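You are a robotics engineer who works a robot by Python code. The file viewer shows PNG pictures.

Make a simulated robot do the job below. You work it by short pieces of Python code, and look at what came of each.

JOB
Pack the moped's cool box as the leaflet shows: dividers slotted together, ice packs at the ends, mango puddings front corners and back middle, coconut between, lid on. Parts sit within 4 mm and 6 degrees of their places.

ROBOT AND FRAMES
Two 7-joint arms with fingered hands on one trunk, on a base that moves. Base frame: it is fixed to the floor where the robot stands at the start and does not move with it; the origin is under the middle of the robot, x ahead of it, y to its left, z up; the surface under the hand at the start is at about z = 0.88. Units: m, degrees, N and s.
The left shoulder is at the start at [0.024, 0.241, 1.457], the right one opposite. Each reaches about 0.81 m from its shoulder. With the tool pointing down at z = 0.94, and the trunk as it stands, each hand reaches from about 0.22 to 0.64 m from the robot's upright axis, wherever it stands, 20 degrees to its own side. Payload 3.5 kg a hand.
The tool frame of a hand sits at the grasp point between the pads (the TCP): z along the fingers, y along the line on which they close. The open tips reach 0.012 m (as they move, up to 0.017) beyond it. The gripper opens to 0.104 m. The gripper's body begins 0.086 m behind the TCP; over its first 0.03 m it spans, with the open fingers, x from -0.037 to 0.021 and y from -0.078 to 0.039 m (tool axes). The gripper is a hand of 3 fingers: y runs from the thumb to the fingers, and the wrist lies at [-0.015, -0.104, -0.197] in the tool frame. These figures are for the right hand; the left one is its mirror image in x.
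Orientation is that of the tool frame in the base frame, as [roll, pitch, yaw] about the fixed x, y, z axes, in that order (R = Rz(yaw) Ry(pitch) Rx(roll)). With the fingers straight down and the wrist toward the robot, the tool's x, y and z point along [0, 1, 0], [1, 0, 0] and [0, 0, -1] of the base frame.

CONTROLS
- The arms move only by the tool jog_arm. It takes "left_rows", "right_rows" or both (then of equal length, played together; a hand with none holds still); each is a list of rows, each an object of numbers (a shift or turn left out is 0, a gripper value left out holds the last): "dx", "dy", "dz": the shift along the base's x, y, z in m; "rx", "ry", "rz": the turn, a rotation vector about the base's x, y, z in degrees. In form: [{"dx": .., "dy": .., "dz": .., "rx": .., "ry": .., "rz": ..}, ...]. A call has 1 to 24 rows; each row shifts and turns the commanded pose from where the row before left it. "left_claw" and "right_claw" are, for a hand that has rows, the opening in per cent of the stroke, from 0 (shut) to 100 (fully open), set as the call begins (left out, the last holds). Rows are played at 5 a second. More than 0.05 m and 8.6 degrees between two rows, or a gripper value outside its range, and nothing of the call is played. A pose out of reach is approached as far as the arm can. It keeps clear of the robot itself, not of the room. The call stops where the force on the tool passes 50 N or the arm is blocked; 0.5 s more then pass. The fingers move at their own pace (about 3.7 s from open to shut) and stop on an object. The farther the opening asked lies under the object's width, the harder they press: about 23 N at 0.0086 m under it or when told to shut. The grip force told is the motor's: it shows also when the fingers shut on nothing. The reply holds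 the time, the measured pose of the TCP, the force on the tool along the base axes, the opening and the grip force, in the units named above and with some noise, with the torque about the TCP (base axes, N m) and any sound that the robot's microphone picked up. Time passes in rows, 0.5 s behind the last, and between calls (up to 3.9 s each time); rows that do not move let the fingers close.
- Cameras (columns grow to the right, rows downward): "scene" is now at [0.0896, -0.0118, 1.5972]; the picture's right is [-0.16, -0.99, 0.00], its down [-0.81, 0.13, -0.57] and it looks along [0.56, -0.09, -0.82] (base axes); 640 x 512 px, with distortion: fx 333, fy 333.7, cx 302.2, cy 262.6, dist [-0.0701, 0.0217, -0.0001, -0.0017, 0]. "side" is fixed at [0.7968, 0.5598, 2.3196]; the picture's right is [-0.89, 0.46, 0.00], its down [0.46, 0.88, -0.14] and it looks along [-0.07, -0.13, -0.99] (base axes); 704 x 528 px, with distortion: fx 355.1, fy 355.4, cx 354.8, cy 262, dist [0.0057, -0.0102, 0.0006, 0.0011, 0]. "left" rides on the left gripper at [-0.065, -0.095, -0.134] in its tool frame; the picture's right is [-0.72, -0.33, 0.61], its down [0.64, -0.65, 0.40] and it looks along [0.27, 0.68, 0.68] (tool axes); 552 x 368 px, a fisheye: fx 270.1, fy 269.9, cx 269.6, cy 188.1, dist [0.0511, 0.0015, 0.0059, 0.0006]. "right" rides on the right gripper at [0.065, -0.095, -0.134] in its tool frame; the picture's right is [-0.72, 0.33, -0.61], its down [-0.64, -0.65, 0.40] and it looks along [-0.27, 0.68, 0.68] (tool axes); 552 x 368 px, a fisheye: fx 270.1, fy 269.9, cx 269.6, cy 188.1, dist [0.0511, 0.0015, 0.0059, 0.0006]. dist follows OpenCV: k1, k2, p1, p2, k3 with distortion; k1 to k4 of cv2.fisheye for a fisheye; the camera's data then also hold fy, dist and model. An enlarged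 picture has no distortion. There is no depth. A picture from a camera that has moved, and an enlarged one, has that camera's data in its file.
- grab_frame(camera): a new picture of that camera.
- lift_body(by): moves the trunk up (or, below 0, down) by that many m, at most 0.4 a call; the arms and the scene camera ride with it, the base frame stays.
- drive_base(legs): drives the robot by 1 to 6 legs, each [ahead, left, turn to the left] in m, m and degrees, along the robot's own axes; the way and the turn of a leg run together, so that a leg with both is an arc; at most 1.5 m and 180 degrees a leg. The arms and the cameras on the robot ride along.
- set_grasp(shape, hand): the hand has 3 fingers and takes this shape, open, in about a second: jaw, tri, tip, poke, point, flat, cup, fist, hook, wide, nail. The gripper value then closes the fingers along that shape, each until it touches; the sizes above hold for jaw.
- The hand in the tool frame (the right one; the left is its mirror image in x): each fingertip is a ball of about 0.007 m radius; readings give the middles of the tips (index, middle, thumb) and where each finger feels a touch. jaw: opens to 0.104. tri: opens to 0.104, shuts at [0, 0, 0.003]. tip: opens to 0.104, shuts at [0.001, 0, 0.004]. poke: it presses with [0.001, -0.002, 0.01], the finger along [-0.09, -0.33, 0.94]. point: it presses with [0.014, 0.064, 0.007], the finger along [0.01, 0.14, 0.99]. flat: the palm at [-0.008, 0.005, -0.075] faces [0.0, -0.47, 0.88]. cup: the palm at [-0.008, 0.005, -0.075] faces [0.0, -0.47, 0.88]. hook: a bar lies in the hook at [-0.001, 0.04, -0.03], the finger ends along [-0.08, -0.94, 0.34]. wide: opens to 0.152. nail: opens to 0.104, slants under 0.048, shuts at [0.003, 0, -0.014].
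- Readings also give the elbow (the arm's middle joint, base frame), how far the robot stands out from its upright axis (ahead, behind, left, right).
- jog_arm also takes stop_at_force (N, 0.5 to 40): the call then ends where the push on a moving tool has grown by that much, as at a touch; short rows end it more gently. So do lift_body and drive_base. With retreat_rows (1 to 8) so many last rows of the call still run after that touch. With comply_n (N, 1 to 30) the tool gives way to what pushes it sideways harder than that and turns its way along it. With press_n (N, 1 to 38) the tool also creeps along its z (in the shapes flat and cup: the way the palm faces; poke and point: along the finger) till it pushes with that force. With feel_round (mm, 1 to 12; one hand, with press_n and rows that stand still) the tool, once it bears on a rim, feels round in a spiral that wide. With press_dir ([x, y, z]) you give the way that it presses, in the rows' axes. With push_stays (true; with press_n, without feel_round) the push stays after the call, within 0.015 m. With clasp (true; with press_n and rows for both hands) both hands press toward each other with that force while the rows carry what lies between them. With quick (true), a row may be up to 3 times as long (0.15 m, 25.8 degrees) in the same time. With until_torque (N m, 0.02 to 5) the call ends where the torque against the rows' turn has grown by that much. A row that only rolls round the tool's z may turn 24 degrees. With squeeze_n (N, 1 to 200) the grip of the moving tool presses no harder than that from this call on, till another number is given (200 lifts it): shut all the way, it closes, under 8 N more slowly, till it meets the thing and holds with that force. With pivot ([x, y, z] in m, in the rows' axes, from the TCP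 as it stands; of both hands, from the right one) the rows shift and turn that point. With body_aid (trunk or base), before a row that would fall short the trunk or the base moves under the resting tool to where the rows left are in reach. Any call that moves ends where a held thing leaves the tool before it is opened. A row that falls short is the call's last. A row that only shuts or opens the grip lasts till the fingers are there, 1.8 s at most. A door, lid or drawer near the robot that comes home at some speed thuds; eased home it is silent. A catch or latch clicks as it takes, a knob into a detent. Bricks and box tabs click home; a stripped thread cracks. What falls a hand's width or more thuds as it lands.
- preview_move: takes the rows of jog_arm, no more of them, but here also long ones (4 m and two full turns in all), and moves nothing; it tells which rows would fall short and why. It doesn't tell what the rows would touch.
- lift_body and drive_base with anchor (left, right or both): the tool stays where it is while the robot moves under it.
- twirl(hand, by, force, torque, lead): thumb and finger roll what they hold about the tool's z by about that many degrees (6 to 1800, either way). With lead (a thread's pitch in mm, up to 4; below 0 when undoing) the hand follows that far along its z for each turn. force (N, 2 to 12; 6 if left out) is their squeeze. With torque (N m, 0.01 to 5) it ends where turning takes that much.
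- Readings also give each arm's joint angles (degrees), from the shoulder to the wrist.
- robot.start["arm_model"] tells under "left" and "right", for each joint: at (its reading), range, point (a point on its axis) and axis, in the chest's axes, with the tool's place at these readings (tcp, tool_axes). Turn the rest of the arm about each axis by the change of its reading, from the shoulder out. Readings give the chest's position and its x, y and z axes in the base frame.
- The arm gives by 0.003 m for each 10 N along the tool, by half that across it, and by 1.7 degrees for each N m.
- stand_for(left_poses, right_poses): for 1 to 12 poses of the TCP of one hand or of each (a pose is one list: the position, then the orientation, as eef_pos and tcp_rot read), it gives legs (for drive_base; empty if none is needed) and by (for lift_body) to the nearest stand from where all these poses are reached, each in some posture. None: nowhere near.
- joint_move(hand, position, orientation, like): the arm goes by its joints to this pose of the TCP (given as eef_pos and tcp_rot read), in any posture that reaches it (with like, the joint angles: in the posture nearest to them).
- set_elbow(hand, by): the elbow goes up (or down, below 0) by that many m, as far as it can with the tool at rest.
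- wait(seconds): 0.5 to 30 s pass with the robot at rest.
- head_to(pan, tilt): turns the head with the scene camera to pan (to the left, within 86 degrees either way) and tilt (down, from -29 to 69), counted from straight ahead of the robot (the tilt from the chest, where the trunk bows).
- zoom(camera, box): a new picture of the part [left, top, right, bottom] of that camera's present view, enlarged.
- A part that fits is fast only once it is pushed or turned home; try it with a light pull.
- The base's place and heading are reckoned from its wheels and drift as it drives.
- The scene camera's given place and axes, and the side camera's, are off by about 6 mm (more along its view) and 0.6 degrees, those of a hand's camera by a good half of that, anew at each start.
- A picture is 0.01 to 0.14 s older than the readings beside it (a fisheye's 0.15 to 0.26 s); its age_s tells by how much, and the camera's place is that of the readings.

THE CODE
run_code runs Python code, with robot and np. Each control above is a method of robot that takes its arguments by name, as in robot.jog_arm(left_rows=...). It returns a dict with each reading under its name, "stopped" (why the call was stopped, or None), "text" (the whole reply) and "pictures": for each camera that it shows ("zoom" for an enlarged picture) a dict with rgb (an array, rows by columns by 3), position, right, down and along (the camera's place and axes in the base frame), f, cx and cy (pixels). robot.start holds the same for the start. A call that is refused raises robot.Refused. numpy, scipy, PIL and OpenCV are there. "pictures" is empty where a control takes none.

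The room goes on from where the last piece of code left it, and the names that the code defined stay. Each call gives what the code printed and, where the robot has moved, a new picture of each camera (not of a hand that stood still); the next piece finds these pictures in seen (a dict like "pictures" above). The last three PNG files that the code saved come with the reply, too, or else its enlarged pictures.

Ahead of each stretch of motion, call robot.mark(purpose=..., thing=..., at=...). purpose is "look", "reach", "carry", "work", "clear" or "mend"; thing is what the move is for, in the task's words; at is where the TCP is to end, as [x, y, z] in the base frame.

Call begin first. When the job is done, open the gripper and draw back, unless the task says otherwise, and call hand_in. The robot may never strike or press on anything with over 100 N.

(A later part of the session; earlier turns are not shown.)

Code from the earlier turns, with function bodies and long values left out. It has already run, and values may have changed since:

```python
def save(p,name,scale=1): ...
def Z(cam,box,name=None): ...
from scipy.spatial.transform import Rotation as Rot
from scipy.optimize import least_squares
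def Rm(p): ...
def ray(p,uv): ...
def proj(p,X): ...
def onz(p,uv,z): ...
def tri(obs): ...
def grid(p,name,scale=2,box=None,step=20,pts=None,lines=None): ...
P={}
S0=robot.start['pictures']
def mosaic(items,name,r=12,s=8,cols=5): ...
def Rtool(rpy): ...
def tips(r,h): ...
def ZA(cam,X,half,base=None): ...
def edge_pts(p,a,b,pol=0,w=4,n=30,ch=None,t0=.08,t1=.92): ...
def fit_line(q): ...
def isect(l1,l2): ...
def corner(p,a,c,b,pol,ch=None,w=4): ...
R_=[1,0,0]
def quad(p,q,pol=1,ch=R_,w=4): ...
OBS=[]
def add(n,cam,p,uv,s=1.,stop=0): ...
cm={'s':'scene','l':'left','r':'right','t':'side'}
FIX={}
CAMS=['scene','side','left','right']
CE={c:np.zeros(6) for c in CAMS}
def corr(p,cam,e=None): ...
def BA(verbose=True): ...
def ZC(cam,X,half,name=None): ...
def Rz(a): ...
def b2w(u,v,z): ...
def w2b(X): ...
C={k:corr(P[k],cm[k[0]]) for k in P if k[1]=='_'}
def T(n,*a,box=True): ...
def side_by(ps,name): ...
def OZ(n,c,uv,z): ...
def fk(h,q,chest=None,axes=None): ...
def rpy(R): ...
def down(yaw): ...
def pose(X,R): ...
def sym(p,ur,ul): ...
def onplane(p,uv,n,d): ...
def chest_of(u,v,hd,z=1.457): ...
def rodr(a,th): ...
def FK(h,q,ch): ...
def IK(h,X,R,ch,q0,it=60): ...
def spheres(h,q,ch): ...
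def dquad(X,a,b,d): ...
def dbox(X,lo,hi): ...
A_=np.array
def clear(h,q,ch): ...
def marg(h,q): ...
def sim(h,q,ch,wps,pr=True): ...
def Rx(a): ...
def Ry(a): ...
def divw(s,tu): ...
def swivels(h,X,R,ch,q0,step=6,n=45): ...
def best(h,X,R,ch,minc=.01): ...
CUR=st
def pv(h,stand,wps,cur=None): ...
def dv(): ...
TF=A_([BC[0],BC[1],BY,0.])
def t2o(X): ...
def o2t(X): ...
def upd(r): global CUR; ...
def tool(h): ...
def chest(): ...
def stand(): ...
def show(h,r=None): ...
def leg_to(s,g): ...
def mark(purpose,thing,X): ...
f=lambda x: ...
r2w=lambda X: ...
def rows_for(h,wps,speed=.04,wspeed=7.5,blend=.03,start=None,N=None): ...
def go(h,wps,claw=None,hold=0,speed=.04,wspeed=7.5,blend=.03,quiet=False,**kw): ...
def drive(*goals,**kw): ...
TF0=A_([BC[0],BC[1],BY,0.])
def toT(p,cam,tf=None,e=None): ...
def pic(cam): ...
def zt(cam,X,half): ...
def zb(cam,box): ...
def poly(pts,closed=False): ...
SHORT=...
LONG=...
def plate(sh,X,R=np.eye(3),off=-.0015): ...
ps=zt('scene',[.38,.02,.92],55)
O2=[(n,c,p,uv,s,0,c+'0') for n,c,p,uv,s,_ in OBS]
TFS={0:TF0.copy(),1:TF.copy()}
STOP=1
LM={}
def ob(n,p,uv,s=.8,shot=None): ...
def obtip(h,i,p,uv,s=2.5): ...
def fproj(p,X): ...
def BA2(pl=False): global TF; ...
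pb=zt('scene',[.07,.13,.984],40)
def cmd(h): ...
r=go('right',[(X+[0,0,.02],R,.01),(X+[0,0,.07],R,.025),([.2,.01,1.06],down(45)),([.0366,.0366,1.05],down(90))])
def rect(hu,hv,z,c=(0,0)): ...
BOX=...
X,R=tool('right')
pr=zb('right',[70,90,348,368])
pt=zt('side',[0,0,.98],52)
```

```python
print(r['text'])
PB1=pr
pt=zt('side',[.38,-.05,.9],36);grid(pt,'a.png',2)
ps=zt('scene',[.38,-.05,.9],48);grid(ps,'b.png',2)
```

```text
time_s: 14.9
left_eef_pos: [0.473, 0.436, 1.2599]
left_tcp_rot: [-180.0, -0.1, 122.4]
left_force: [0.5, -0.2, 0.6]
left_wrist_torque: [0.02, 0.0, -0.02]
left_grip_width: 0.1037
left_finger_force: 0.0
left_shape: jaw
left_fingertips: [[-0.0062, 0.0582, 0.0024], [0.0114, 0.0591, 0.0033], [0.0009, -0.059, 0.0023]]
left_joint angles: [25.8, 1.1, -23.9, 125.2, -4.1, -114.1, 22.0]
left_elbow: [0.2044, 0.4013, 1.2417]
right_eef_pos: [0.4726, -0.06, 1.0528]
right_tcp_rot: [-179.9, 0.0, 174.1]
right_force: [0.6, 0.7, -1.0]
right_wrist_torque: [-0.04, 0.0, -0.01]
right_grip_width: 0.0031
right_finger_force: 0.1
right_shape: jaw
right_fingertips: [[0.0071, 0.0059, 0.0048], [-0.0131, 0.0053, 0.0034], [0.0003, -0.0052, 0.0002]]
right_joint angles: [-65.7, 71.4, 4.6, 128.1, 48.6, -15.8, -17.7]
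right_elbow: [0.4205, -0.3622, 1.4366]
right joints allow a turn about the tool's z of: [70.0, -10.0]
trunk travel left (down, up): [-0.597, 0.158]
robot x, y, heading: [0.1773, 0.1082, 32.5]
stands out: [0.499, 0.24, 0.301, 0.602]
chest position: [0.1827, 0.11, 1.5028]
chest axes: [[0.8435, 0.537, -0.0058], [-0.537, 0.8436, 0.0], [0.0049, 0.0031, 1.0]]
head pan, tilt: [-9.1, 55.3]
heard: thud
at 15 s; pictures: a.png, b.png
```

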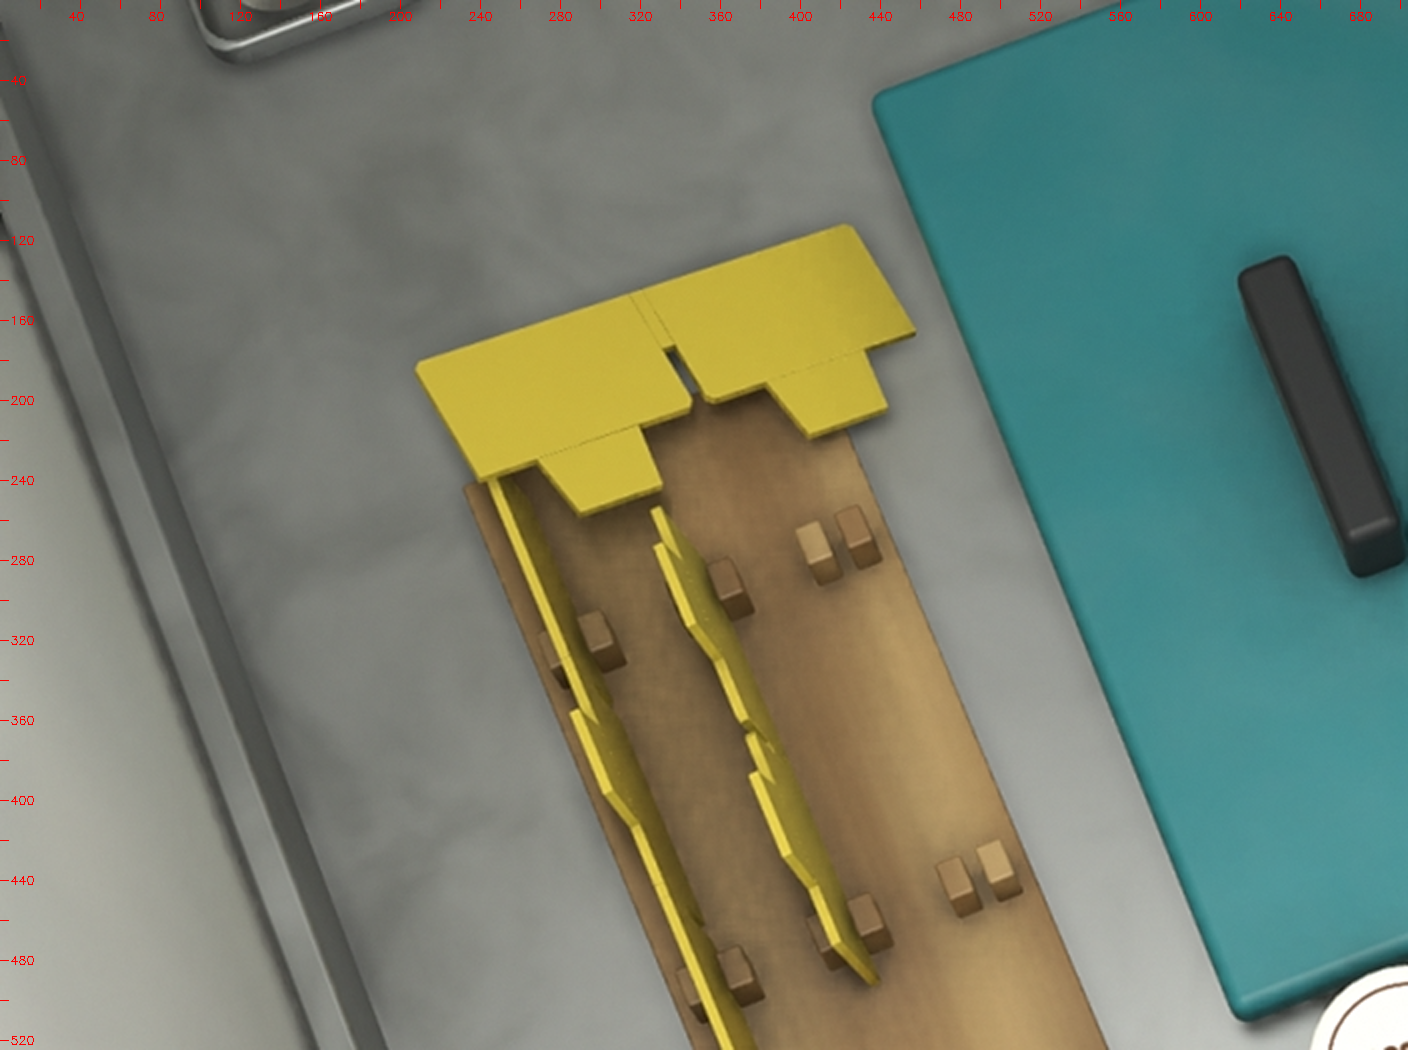

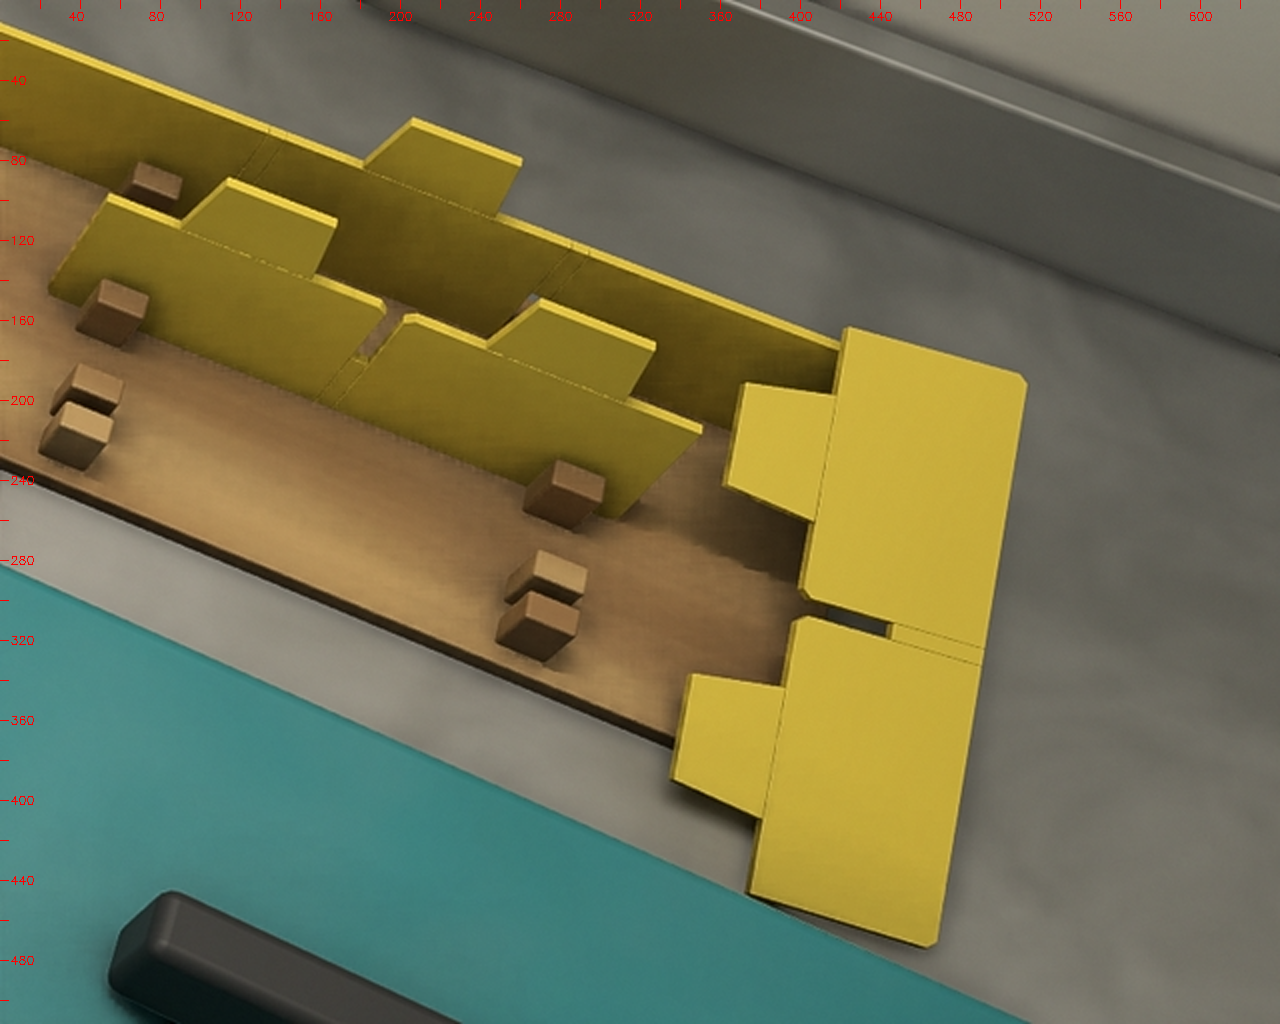

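```python
def fitpose(obs,X0,R0,verbose=True,prior=None):
    def f(x):
        R=Rot.from_rotvec(x[3:]).as_matrix()@R0
        r=[fproj(p,x[:3]+R@A_(m,float))-A_(uv) for p,m,uv in obs]
        if prior is not None:r.append(prior(x[:3],R))
        return np.concatenate(r)
    s=least_squares(f,np.r_[X0,0,0,0],x_scale=.01,loss='soft_l1',f_scale=1.5);R=Rot.from_rotvec(s.x[3:]).as_matrix()@R0
    if verbose:print('pose',s.x[:3],'res',s.fun.round(1))
    return s.x[:3],R
cs=[((.07,.04),(424,163.5),(239,238.5)),((-.07,.04),(376,446),(457.5,164)),((.0494,.06),(372.5,191.5),(290,255.5)),((.0238,.06),(364.5,243),(331,242)),((-.0238,.06),(346,337),(403.5,216.5)),((-.0494,.06),(338,389.5),(443.5,202)),((.0211,.04),(407,260.5),(320,212)),((-.0211,.04),(392.5,343.5),(383,190))]
for m,a,b in cs:print(m,tri([(ps,a),(pt,b)]))
R0=A_([[0,1,0],[0,0,1],[1,0,0]],float)   # plate x (normal)=up, y=+u, z=+v
FX,FR=fitpose([(p,(.0015,)+m,uv) for m,a,b in cs for p,uv in((ps,a),(pt,b))],[.36,-.13,.89],R0);print(FR)
for m in SHORT:print(m,FX+FR@[-.0015,m[0],m[1]])
print('M')
for a,b in[((350.5,214.5),(328,254.5)),((327.5,173.5),(329.5,272.5)),((115,91),(395,427)),((54,98.5),(420,471))]:print(tri([(ps,a),(pt,b)]))
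print('L')
for a,b in[((260.5,81),(288,355.5)),((206.5,60.5),(304.5,396))]:print(tri([(ps,a),(pt,b)]))
```

```text
(0.07, 0.04) (array([ 0.4344, -0.0762,  0.9304]), [0.2, 0.2])
(-0.07, 0.04) (array([ 0.304 , -0.097 ,  0.8836]), [0.4, 0.4])
(0.0494, 0.06) (array([ 0.4116, -0.0594,  0.9237]), [0.3, 0.3])
(0.0238, 0.06) (array([ 0.3879, -0.0637,  0.9142]), [0.7, 0.7])
(-0.0238, 0.06) (array([ 0.3443, -0.0706,  0.8979]), [0.2, 0.2])
(-0.0494, 0.06) (array([ 0.3198, -0.0743,  0.8905]), [0.4, 0.4])
(0.0211, 0.04) (array([ 0.3874, -0.0826,  0.9149]), [0.5, 0.5])
(-0.0211, 0.04) (array([ 0.3497, -0.0891,  0.9004]), [0.3, 0.3])
pose [ 0.376  -0.1261  0.9054] res [-0.7  0.3  0.2 -0.4 -1.   0.3 -0.4 -0.5 -0.6 -0.  -0.6 -0.4 -1.5 -1.3 -1.  -1.   0.1  0.1  0.4 -1.3 -1.2  0.  -0.6 -0.4 -0.1 -0.6 -2.8 -0.6 -0.2
  1.6 -0.2 -1.1]
[[-0.3324  0.9295 -0.1596]
 [-0.0547  0.1499  0.9872]
 [ 0.9415  0.3369  0.001 ]]
(-0.07, 0) [ 0.3114 -0.1365  0.8804]
(-0.07, 0.04) [ 0.305  -0.097   0.8804]
(-0.0521, 0.04) [ 0.3217 -0.0943  0.8864]
(-0.0494, 0.06) [ 0.321  -0.0742  0.8874]
(-0.0238, 0.06) [ 0.3448 -0.0703  0.896 ]
(-0.0211, 0.04) [ 0.3505 -0.0897  0.8969]
(-0.002, 0.04) [ 0.3682 -0.0868  0.9033]
(-0.002, 0.02) [ 0.3714 -0.1065  0.9033]
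(0.002, 0.02) [ 0.3751 -0.1059  0.9046]
(0.002, 0.04) [ 0.3719 -0.0862  0.9047]
(0.0211, 0.04) [ 0.3897 -0.0833  0.9111]
(0.0238, 0.06) [ 0.389  -0.0632  0.912 ]
(0.0494, 0.06) [ 0.4128 -0.0593  0.9207]
(0.0521, 0.04) [ 0.4185 -0.0787  0.9215]
(0.07, 0.04) [ 0.4351 -0.076   0.9276]
(0.07, 0) [ 0.4415 -0.1155  0.9275]
M
(array([ 0.3913, -0.051 ,  0.9259]), [0.6, 0.6])
(array([ 0.3929, -0.0305,  0.9455]), [0.7, 0.7])
(array([0.3905, 0.068 , 0.9459]), [0.9, 0.9])
(array([0.3877, 0.0891, 0.9264]), [0.7, 0.7])
L
(array([0.4311, 0.0068, 0.9458]), [0.6, 0.6])
(array([0.4307, 0.0324, 0.9457]), [0.7, 0.7])
at 15 s; pictures: none, as the robot has not moved
```

```python
c=corner(PB1,(0,253),(263,55),(408,176),1,R_);print(c);ob('FL',PB1,c,.5)
for n,uv in{'m1':(329,51)}.items():ob(n,PB1,uv,1.5)
def uncorr(p,cam): # C[] pictures of the start: put the raw camera pose back
    q=dict(p);q.update({k:S0[cam][k] for k in('position','right','down','along')});return q
def ob0(n,*a,s=1.):
    for i in range(0,len(a),2):O2.append((n,cm[a[i][0]],uncorr(C[a[i]],cm[a[i][0]]),A_(a[i+1],float),s,0,cm[a[i][0]]+'0'))
ob0('m1','t_pud',(514,173),'s_pud',(320,381),'l_pud',(302,361),s=1.5)
ob0('g4ob','s_g',(434,269),'l_g',(366,230),'r_g',(446,375));ob('g4ob',PB1,(224,460),1.2)
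ob0('g2ob','s_g',(248,280),'l_g',(151,354),'r_g',(274,240));ob('g2ob',PB1,(290,345),1.2)
ob('rackFL',PB1,(529.5,381),1.2)
BA2()
mark('reach','second short divider',[.3895,-.016,.921])
wp=[([.2,.01,1.05],down(45)),([.37,-.014,1.02],down(2)),([.3905,-.016,.975],down(0),.025)]
print(pv('right',stand(),[('',w[0],w[1]) for w in wp]))
r=go('right',wp,claw=14)
RACK=plate(SHORT,[.3885,.019,.8868],Rz(1.2)@Ry(3))+plate(LONG,[.4285,.019,.8868],Ry(2))+plate(SHORT,FX,FR,.0015)
pr=zt('right',[.39,0,.92],105);grid(pr,'a.png',2,lines=RACK,pts=proj(pr,[o2t(t) for t in tips(CUR,'right')]))
pt=zt('side',[.38,-.02,.92],36);grid(pt,'b.png',2,lines=RACK,pts=proj(pt,[o2t(t) for t in tips(CUR,'right')]))
```

```text
[261.0203  54.9558]
scene [ -7.5  -1.  -13.2] [ 0.34 -0.22 -0.03]
side [-1.3 -2.2 -3.4] [-0.17 -0.08 -0.01]
left [-1.5 -1.3 -3.3] [-0.17  0.09 -0.01]
right [ 0.5  1.7 -3.2] [ 0.04  0.51 -0.23]
TF-TF0 [-0.0028 -0.0021 -0.23    0.    ]
[('right2', 'right0', [1.6, -3.7]), ('Ltl', 'left0', [0.1, 2.1]), ('right0_7.6', 'right7.6', [-4.0, 0.3]), ('rackFL', 'right14.9', [2.8, -0.2])]
every row is in reach
right tcp [ 0.3911 -0.018   0.9719] rot [0.1 0.1 0.2] F [ 0.2 -0.1 -0.6] T [0.02 0.03 0.02] w 0.0167 0.1 q [  2.  33.   7.  68.  17. -43.  28.] (0.095, 'hand', 'back') t 18.4
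   stopped: None {"right joints allow a turn about the tool's z of": [80.0, -30.0]}
at 18 s; pictures: scene, right, side, a.png, b.png
```

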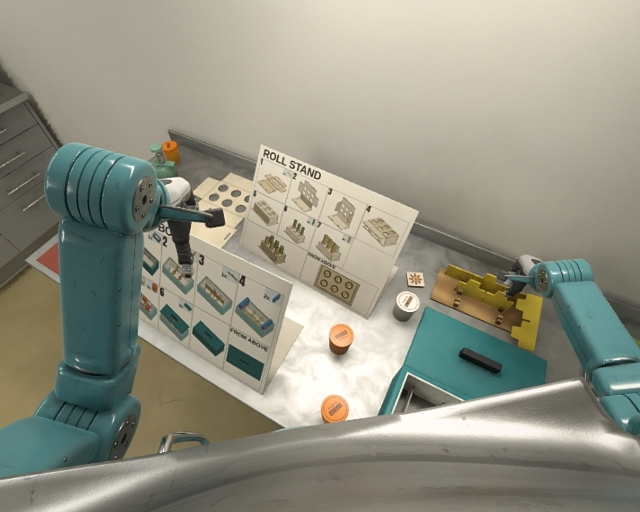

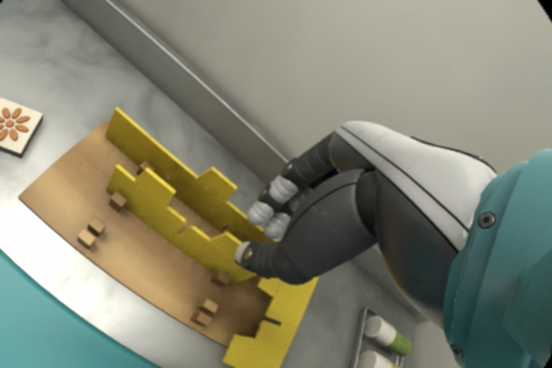

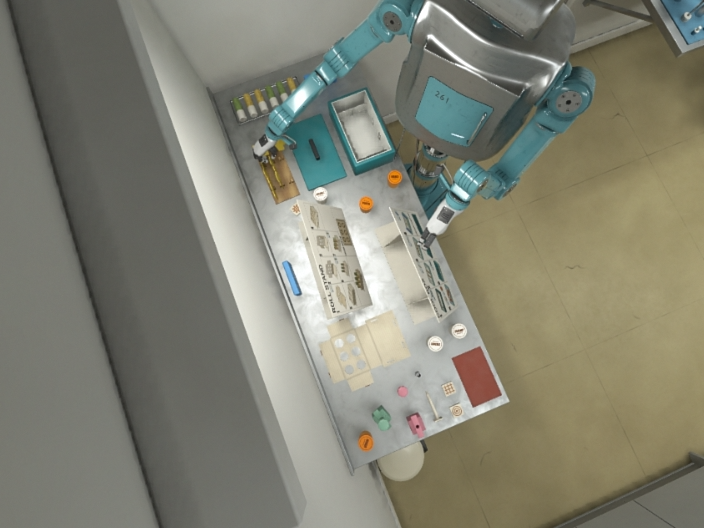

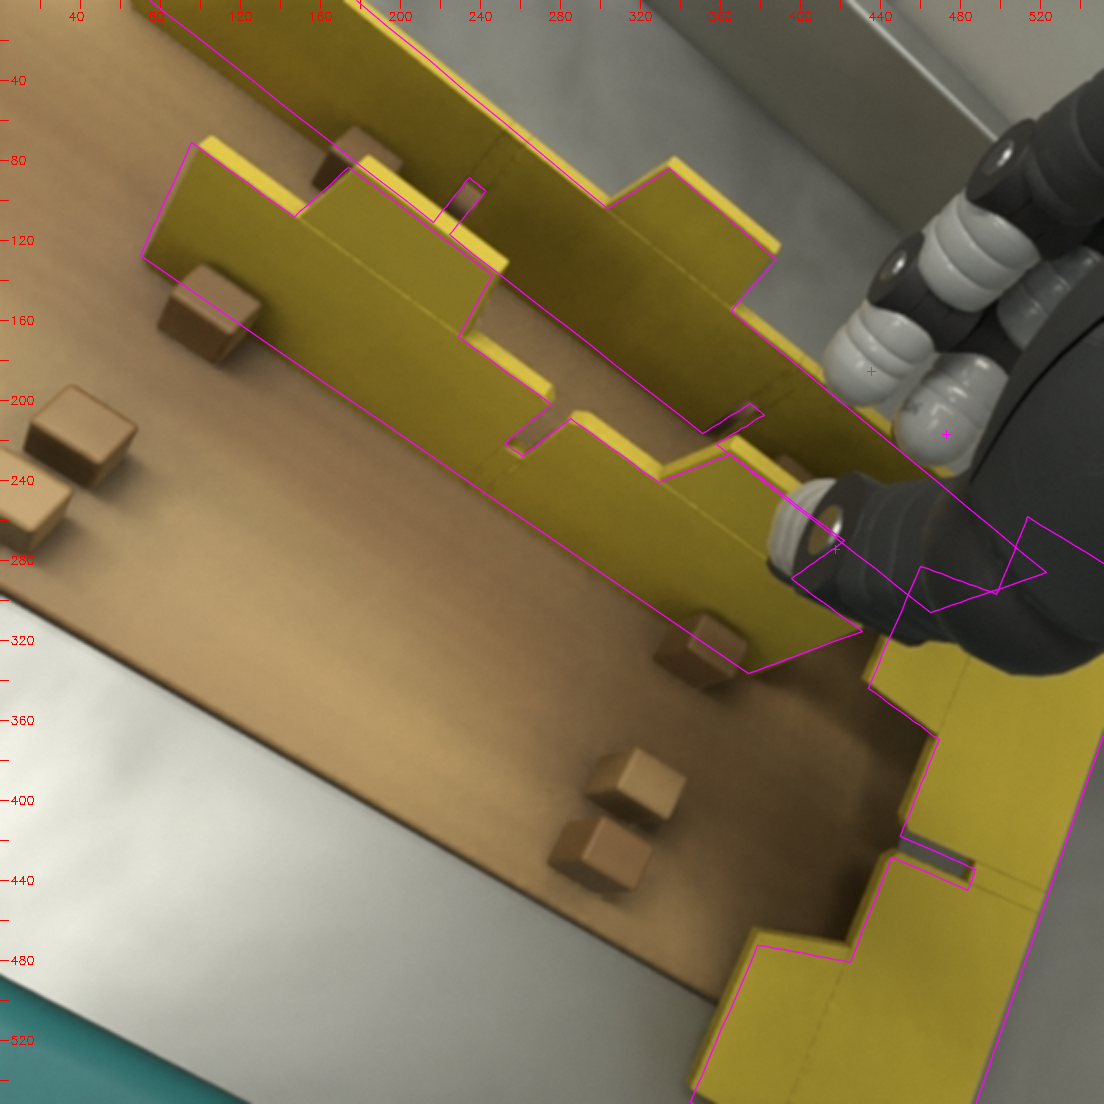

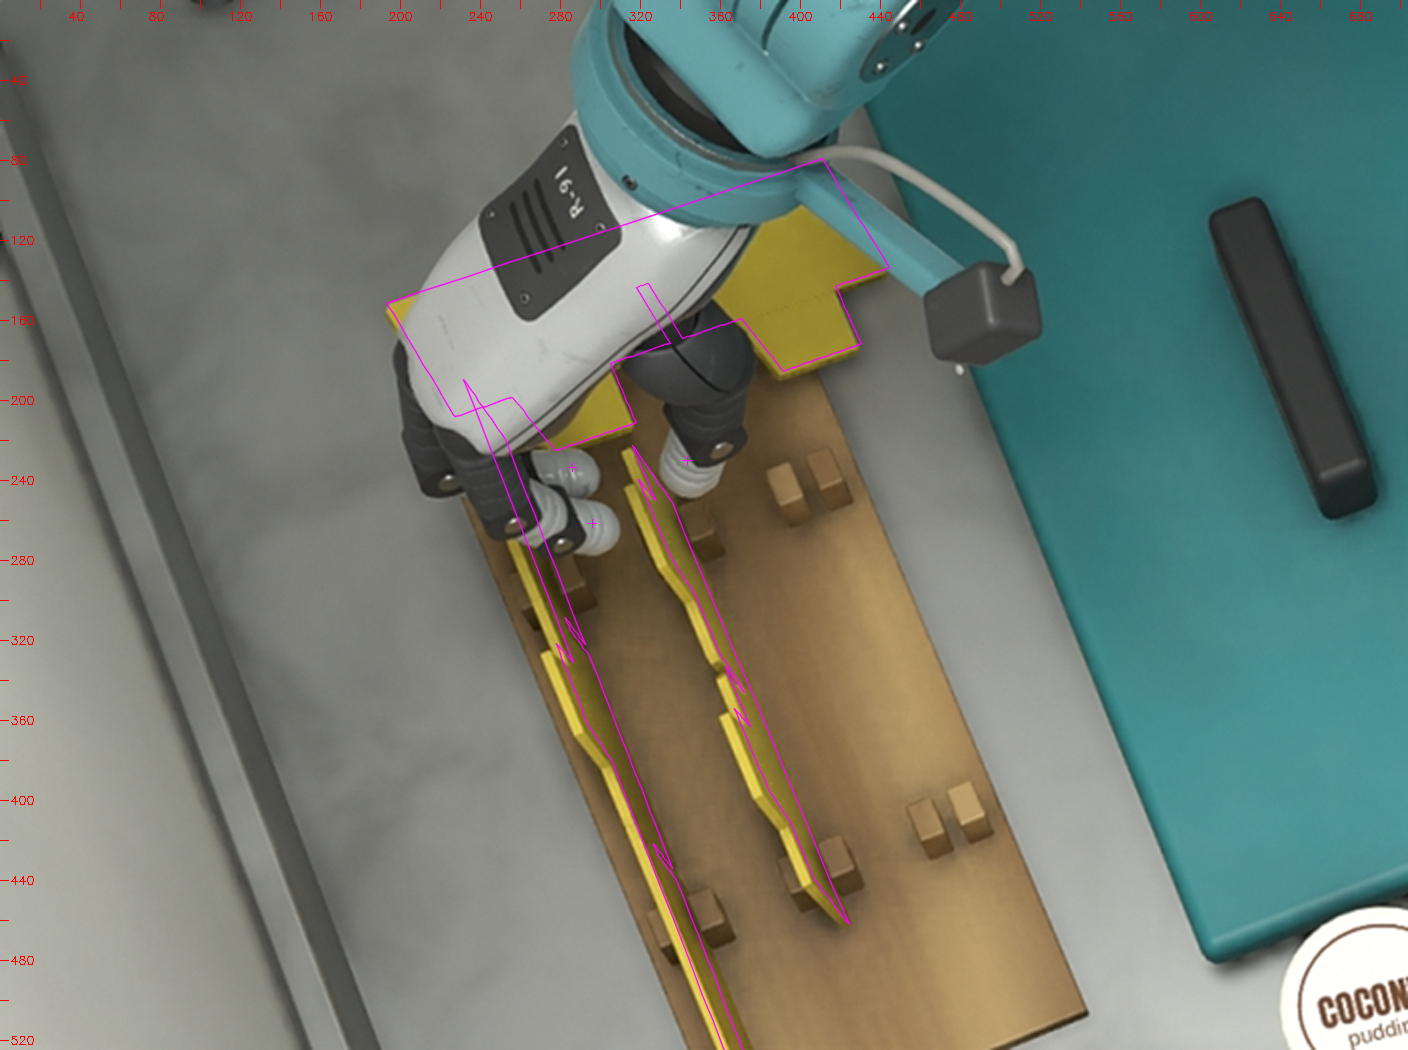

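```python
r=go('right',[([.3908,-.0165,.955],down(0),.012),([.3898,-.016,.9215],down(0),.01)])
if not r['stopped']:
    r=go('right',[tool('right')],claw=0,hold=3,squeeze_n=7)
print(CUR['right_fingertips'])
pr=zt('right',[.39,0,.92],120);grid(pr,'a.png',2,lines=RACK,pts=proj(pr,[o2t(t) for t in tips(CUR,'right')]))
```

```text
right tcp [ 0.3892 -0.0145  0.922 ] rot [-0.3 -0.1 -0.3] F [-0.3 -0.7  0.2] T [-0.01 -0.    0.04] w 0.0167 0.0 q [  8.  30.   5.  52.  14. -33.  27.] (0.092, 'hand', 'table') t 20.2
   stopped: None {"right joints allow a turn about the tool's z of": [60.0, -10.0]}
right tcp [ 0.389  -0.0148  0.9216] rot [-0.3 -0.1 -0.3] F [0.9 0.9 0.8] T [-0.01 -0.01 -0.01] w 0.0 7.3 q [  8.  30.   5.  52.  14. -32.  27.] (0.092, 'hand', 'table') t 21.5
   stopped: None {'left_mean force': [0.0, 0.03, -0.17], 'right_mean force': [0.14, 0.11, 0.13], 'right_touch': [[0.0055, -0.0006, 0.0047], [-0.0111, 0.0014, 0.0034], [0.0015, -0.0018, 0.0019]], "right joints allow a turn about the tool's z of": [60.0, -10.0]}
[[0.0067, 0.0046, 0.0045], [-0.0113, 0.0071, 0.004], [0.0001, -0.0083, 0.0036]]
at 22 s; pictures: scene, right, side, a.png
```

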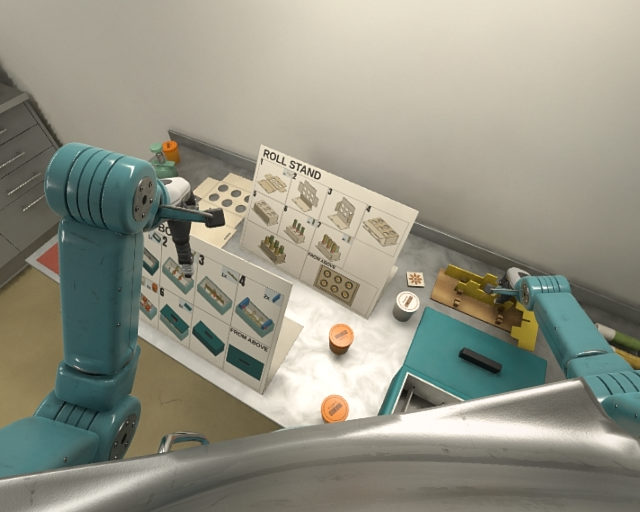

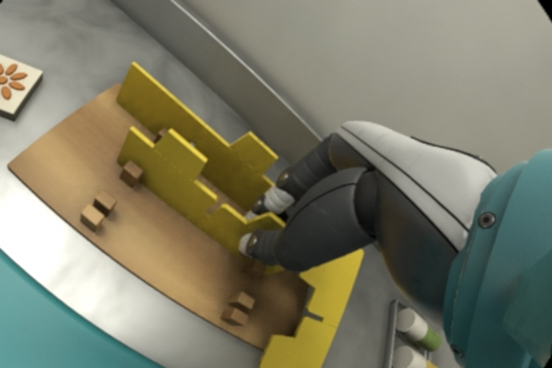

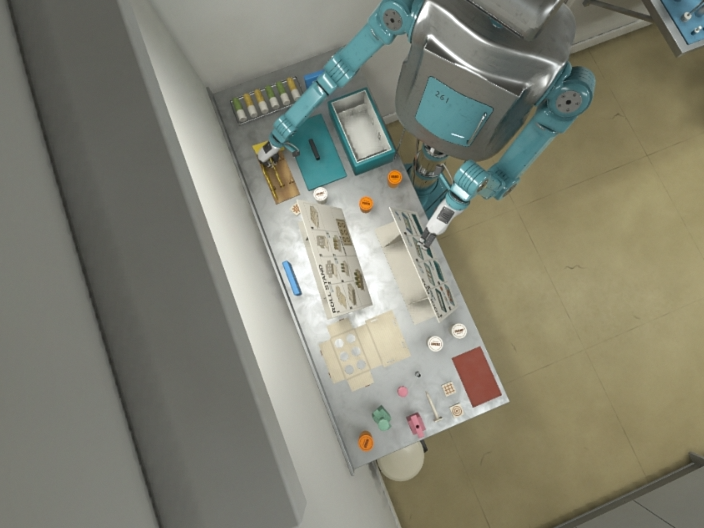

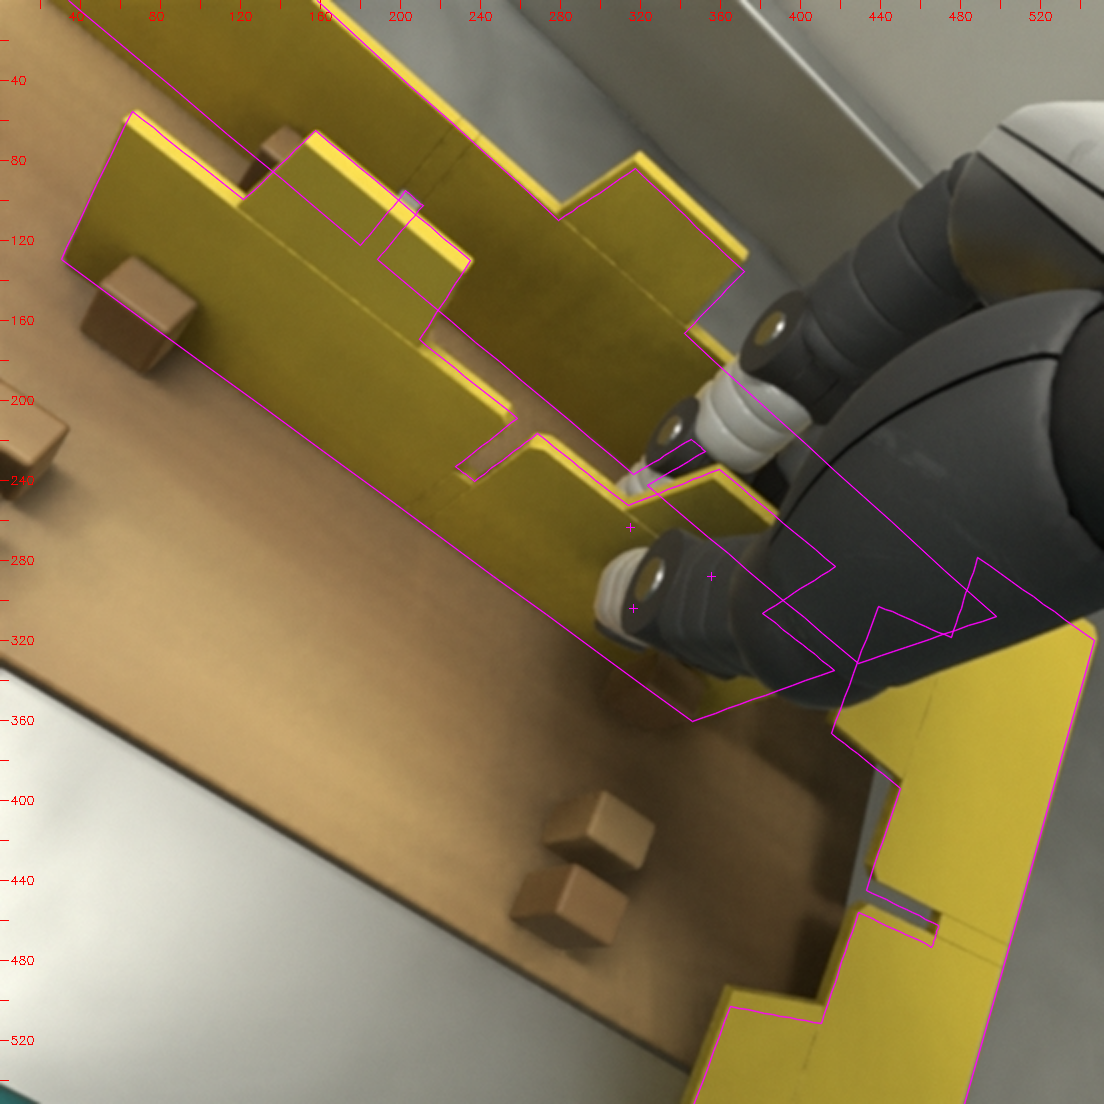

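```python
mark('carry','second short divider',[.034,.0366,.931])
X,R=tool('right')
r=go('right',[(X+[0,0,.022],R,.006)])
print(CUR['right_fingertips'])
X,R=tool('right')
pr=zb('right',[90,90,330,330]);grid(pr,'a.png',2,lines=plate(SHORT,X+[0,.0338,-.0348]))
pt=zt('side',[.38,.02,.93],30);grid(pt,'b.png',2,lines=plate(SHORT,X+[0,.0338,-.0348]))
```

```text
right tcp [ 0.39   -0.0159  0.9437] rot [-0.3 -0.1 -0.3] F [-0.4 -0.2  0.4] T [-0.03 -0.02 -0.01] w 0.0 7.3 q [  5.  31.   6.  60.  14. -38.  28.] (0.097, 'hand', 'back') t 22.8
   stopped: None {'right_touch': [[0.0061, -0.0003, 0.0042], [-0.0111, 0.0007, 0.0045], [0.0, -0.0029, 0.0035]], "right joints allow a turn about the tool's z of": [70.0, -20.0]}
[[0.0057, 0.0053, 0.0034], [-0.0108, 0.0061, 0.0042], [0.0001, -0.0083, 0.0036]]
at 23 s; pictures: scene, right, side, a.png, b.png
```

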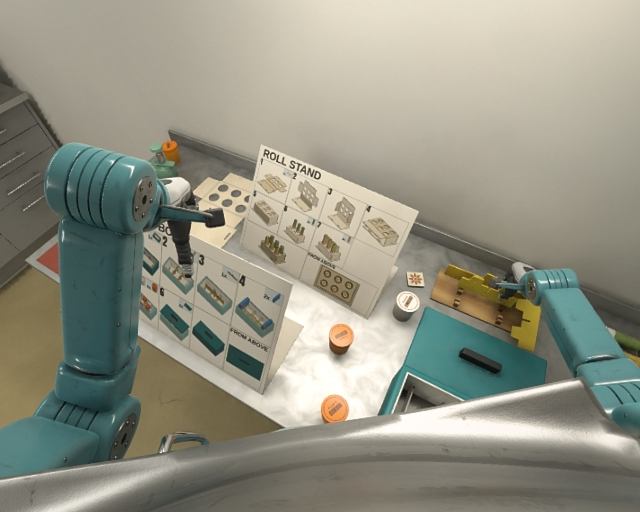

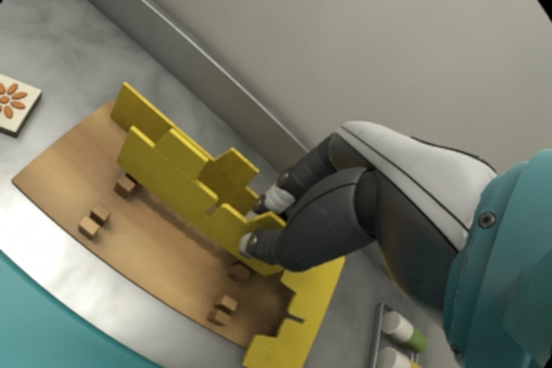

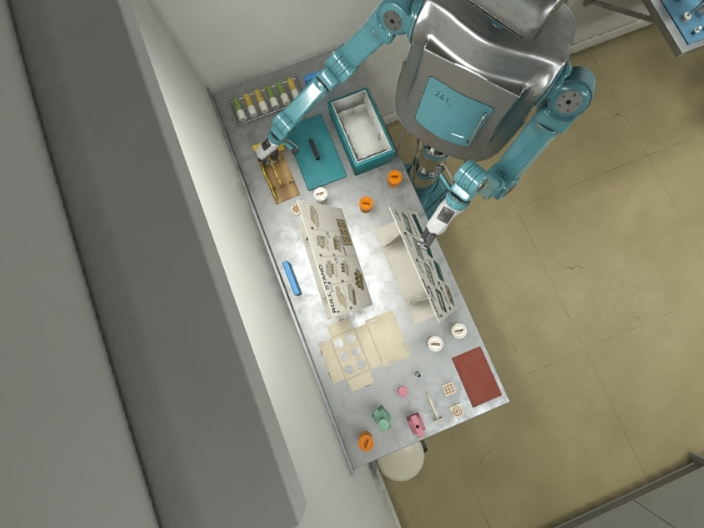

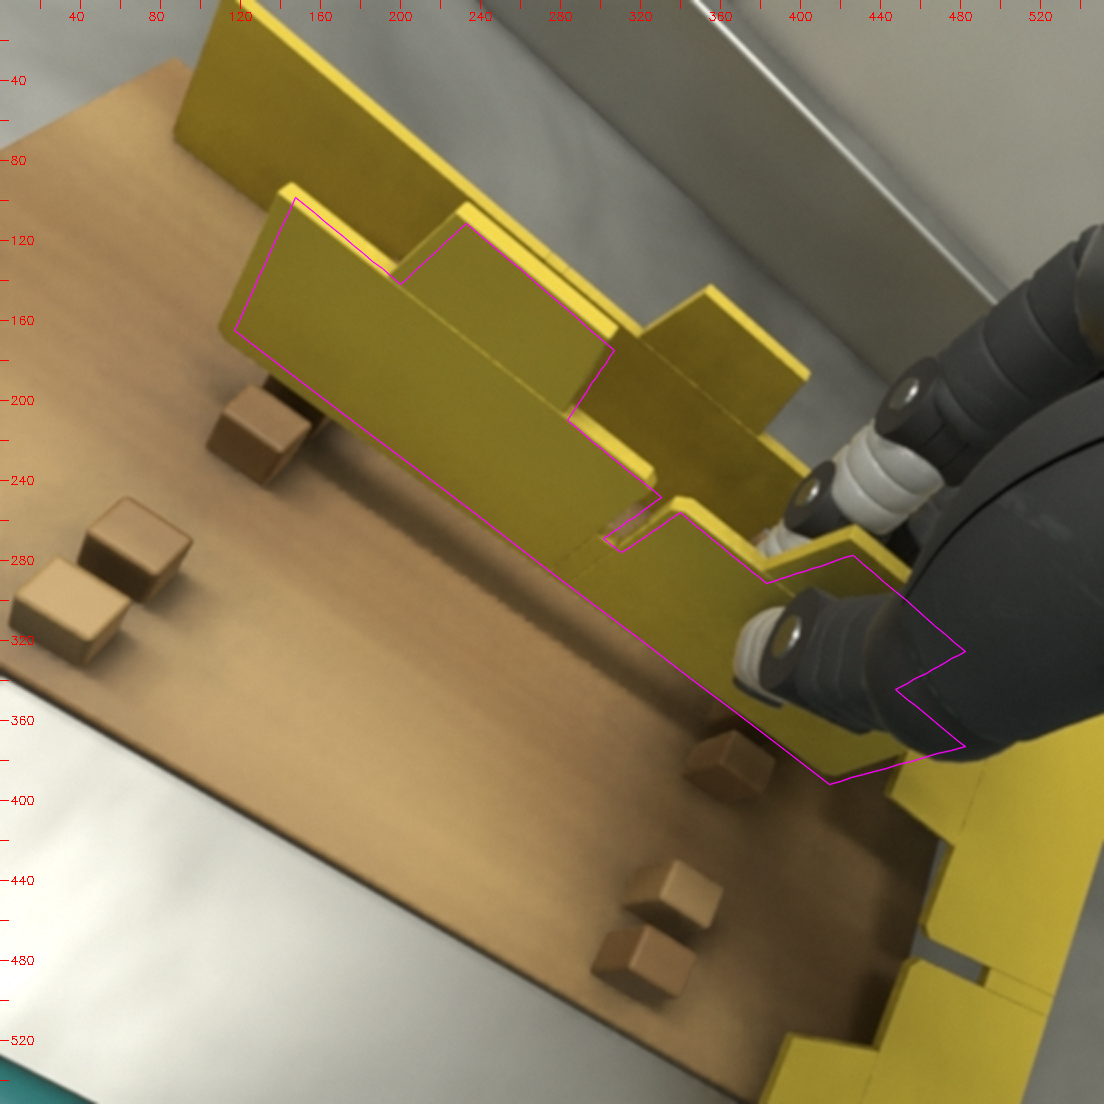

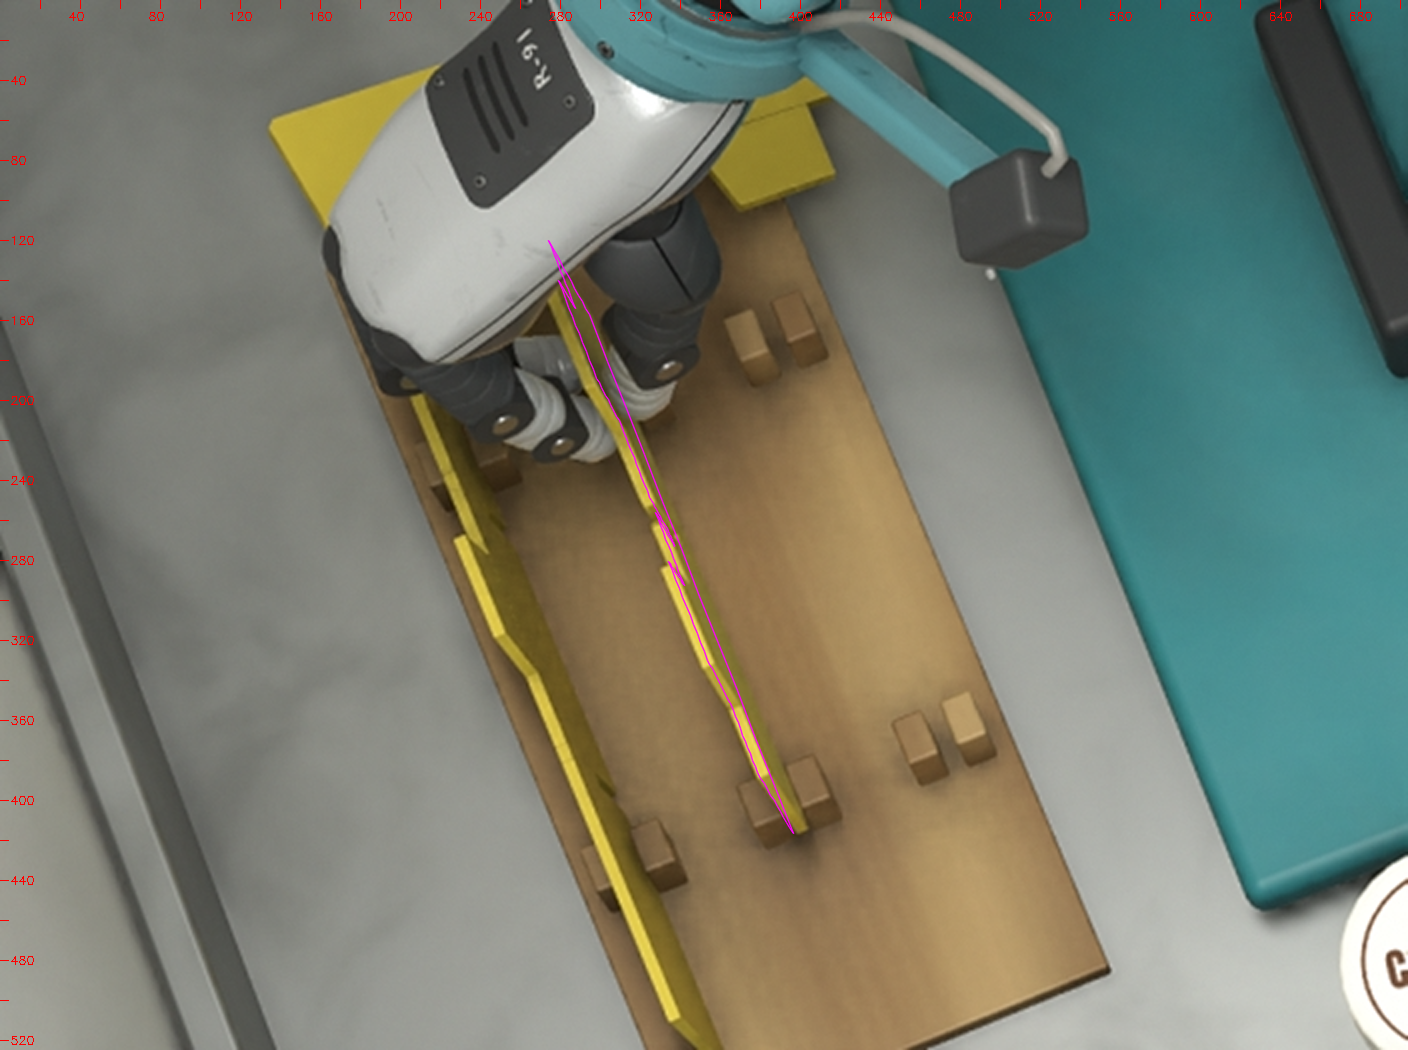

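```python
X,R=tool('right')
r=go('right',[(X+[-.005,0,.045],R,.025),([.22,.01,1.04],down(42)),([.12,.027,1.04],down(70)),([.0347,.0366,1.033],down(88.5))],speed=.03,wspeed=6.5)
print(CUR['right_fingertips'])
X,R=tool('right');PX=X+[-.0347,0,-.0348]
pr=zb('right',[70,90,348,368]);grid(pr,'a.png',2,lines=BOX+plate(SHORT,PX,Rz(90)))
pt=zt('side',[0,0,.98],52);grid(pt,'b.png',2,lines=BOX+plate(SHORT,PX,Rz(90),.0015))
```

```text
right tcp [0.0341 0.0357 1.0323] rot [ 0.4 -0.3 88.6] F [-0.5 -1.3 -0.5] T [-0.02 -0.03  0.01] w 0.0 7.3 q [-59.  69.  -3. 125.  48. -15. -18.] (0.099, 'hand', 'box') t 26.8
   stopped: None {'right_touch': [[0.0063, 0.0004, 0.0043], [-0.0104, 0.0009, 0.0031], [-0.0006, -0.0015, 0.0037]], "right joints allow a turn about the tool's z of": [70.0, -10.0]}
[[0.0057, 0.0053, 0.0034], [-0.0108, 0.0061, 0.0042], [0.0001, -0.0083, 0.0036]]
at 27 s; pictures: scene, right, side, a.png, b.png
```

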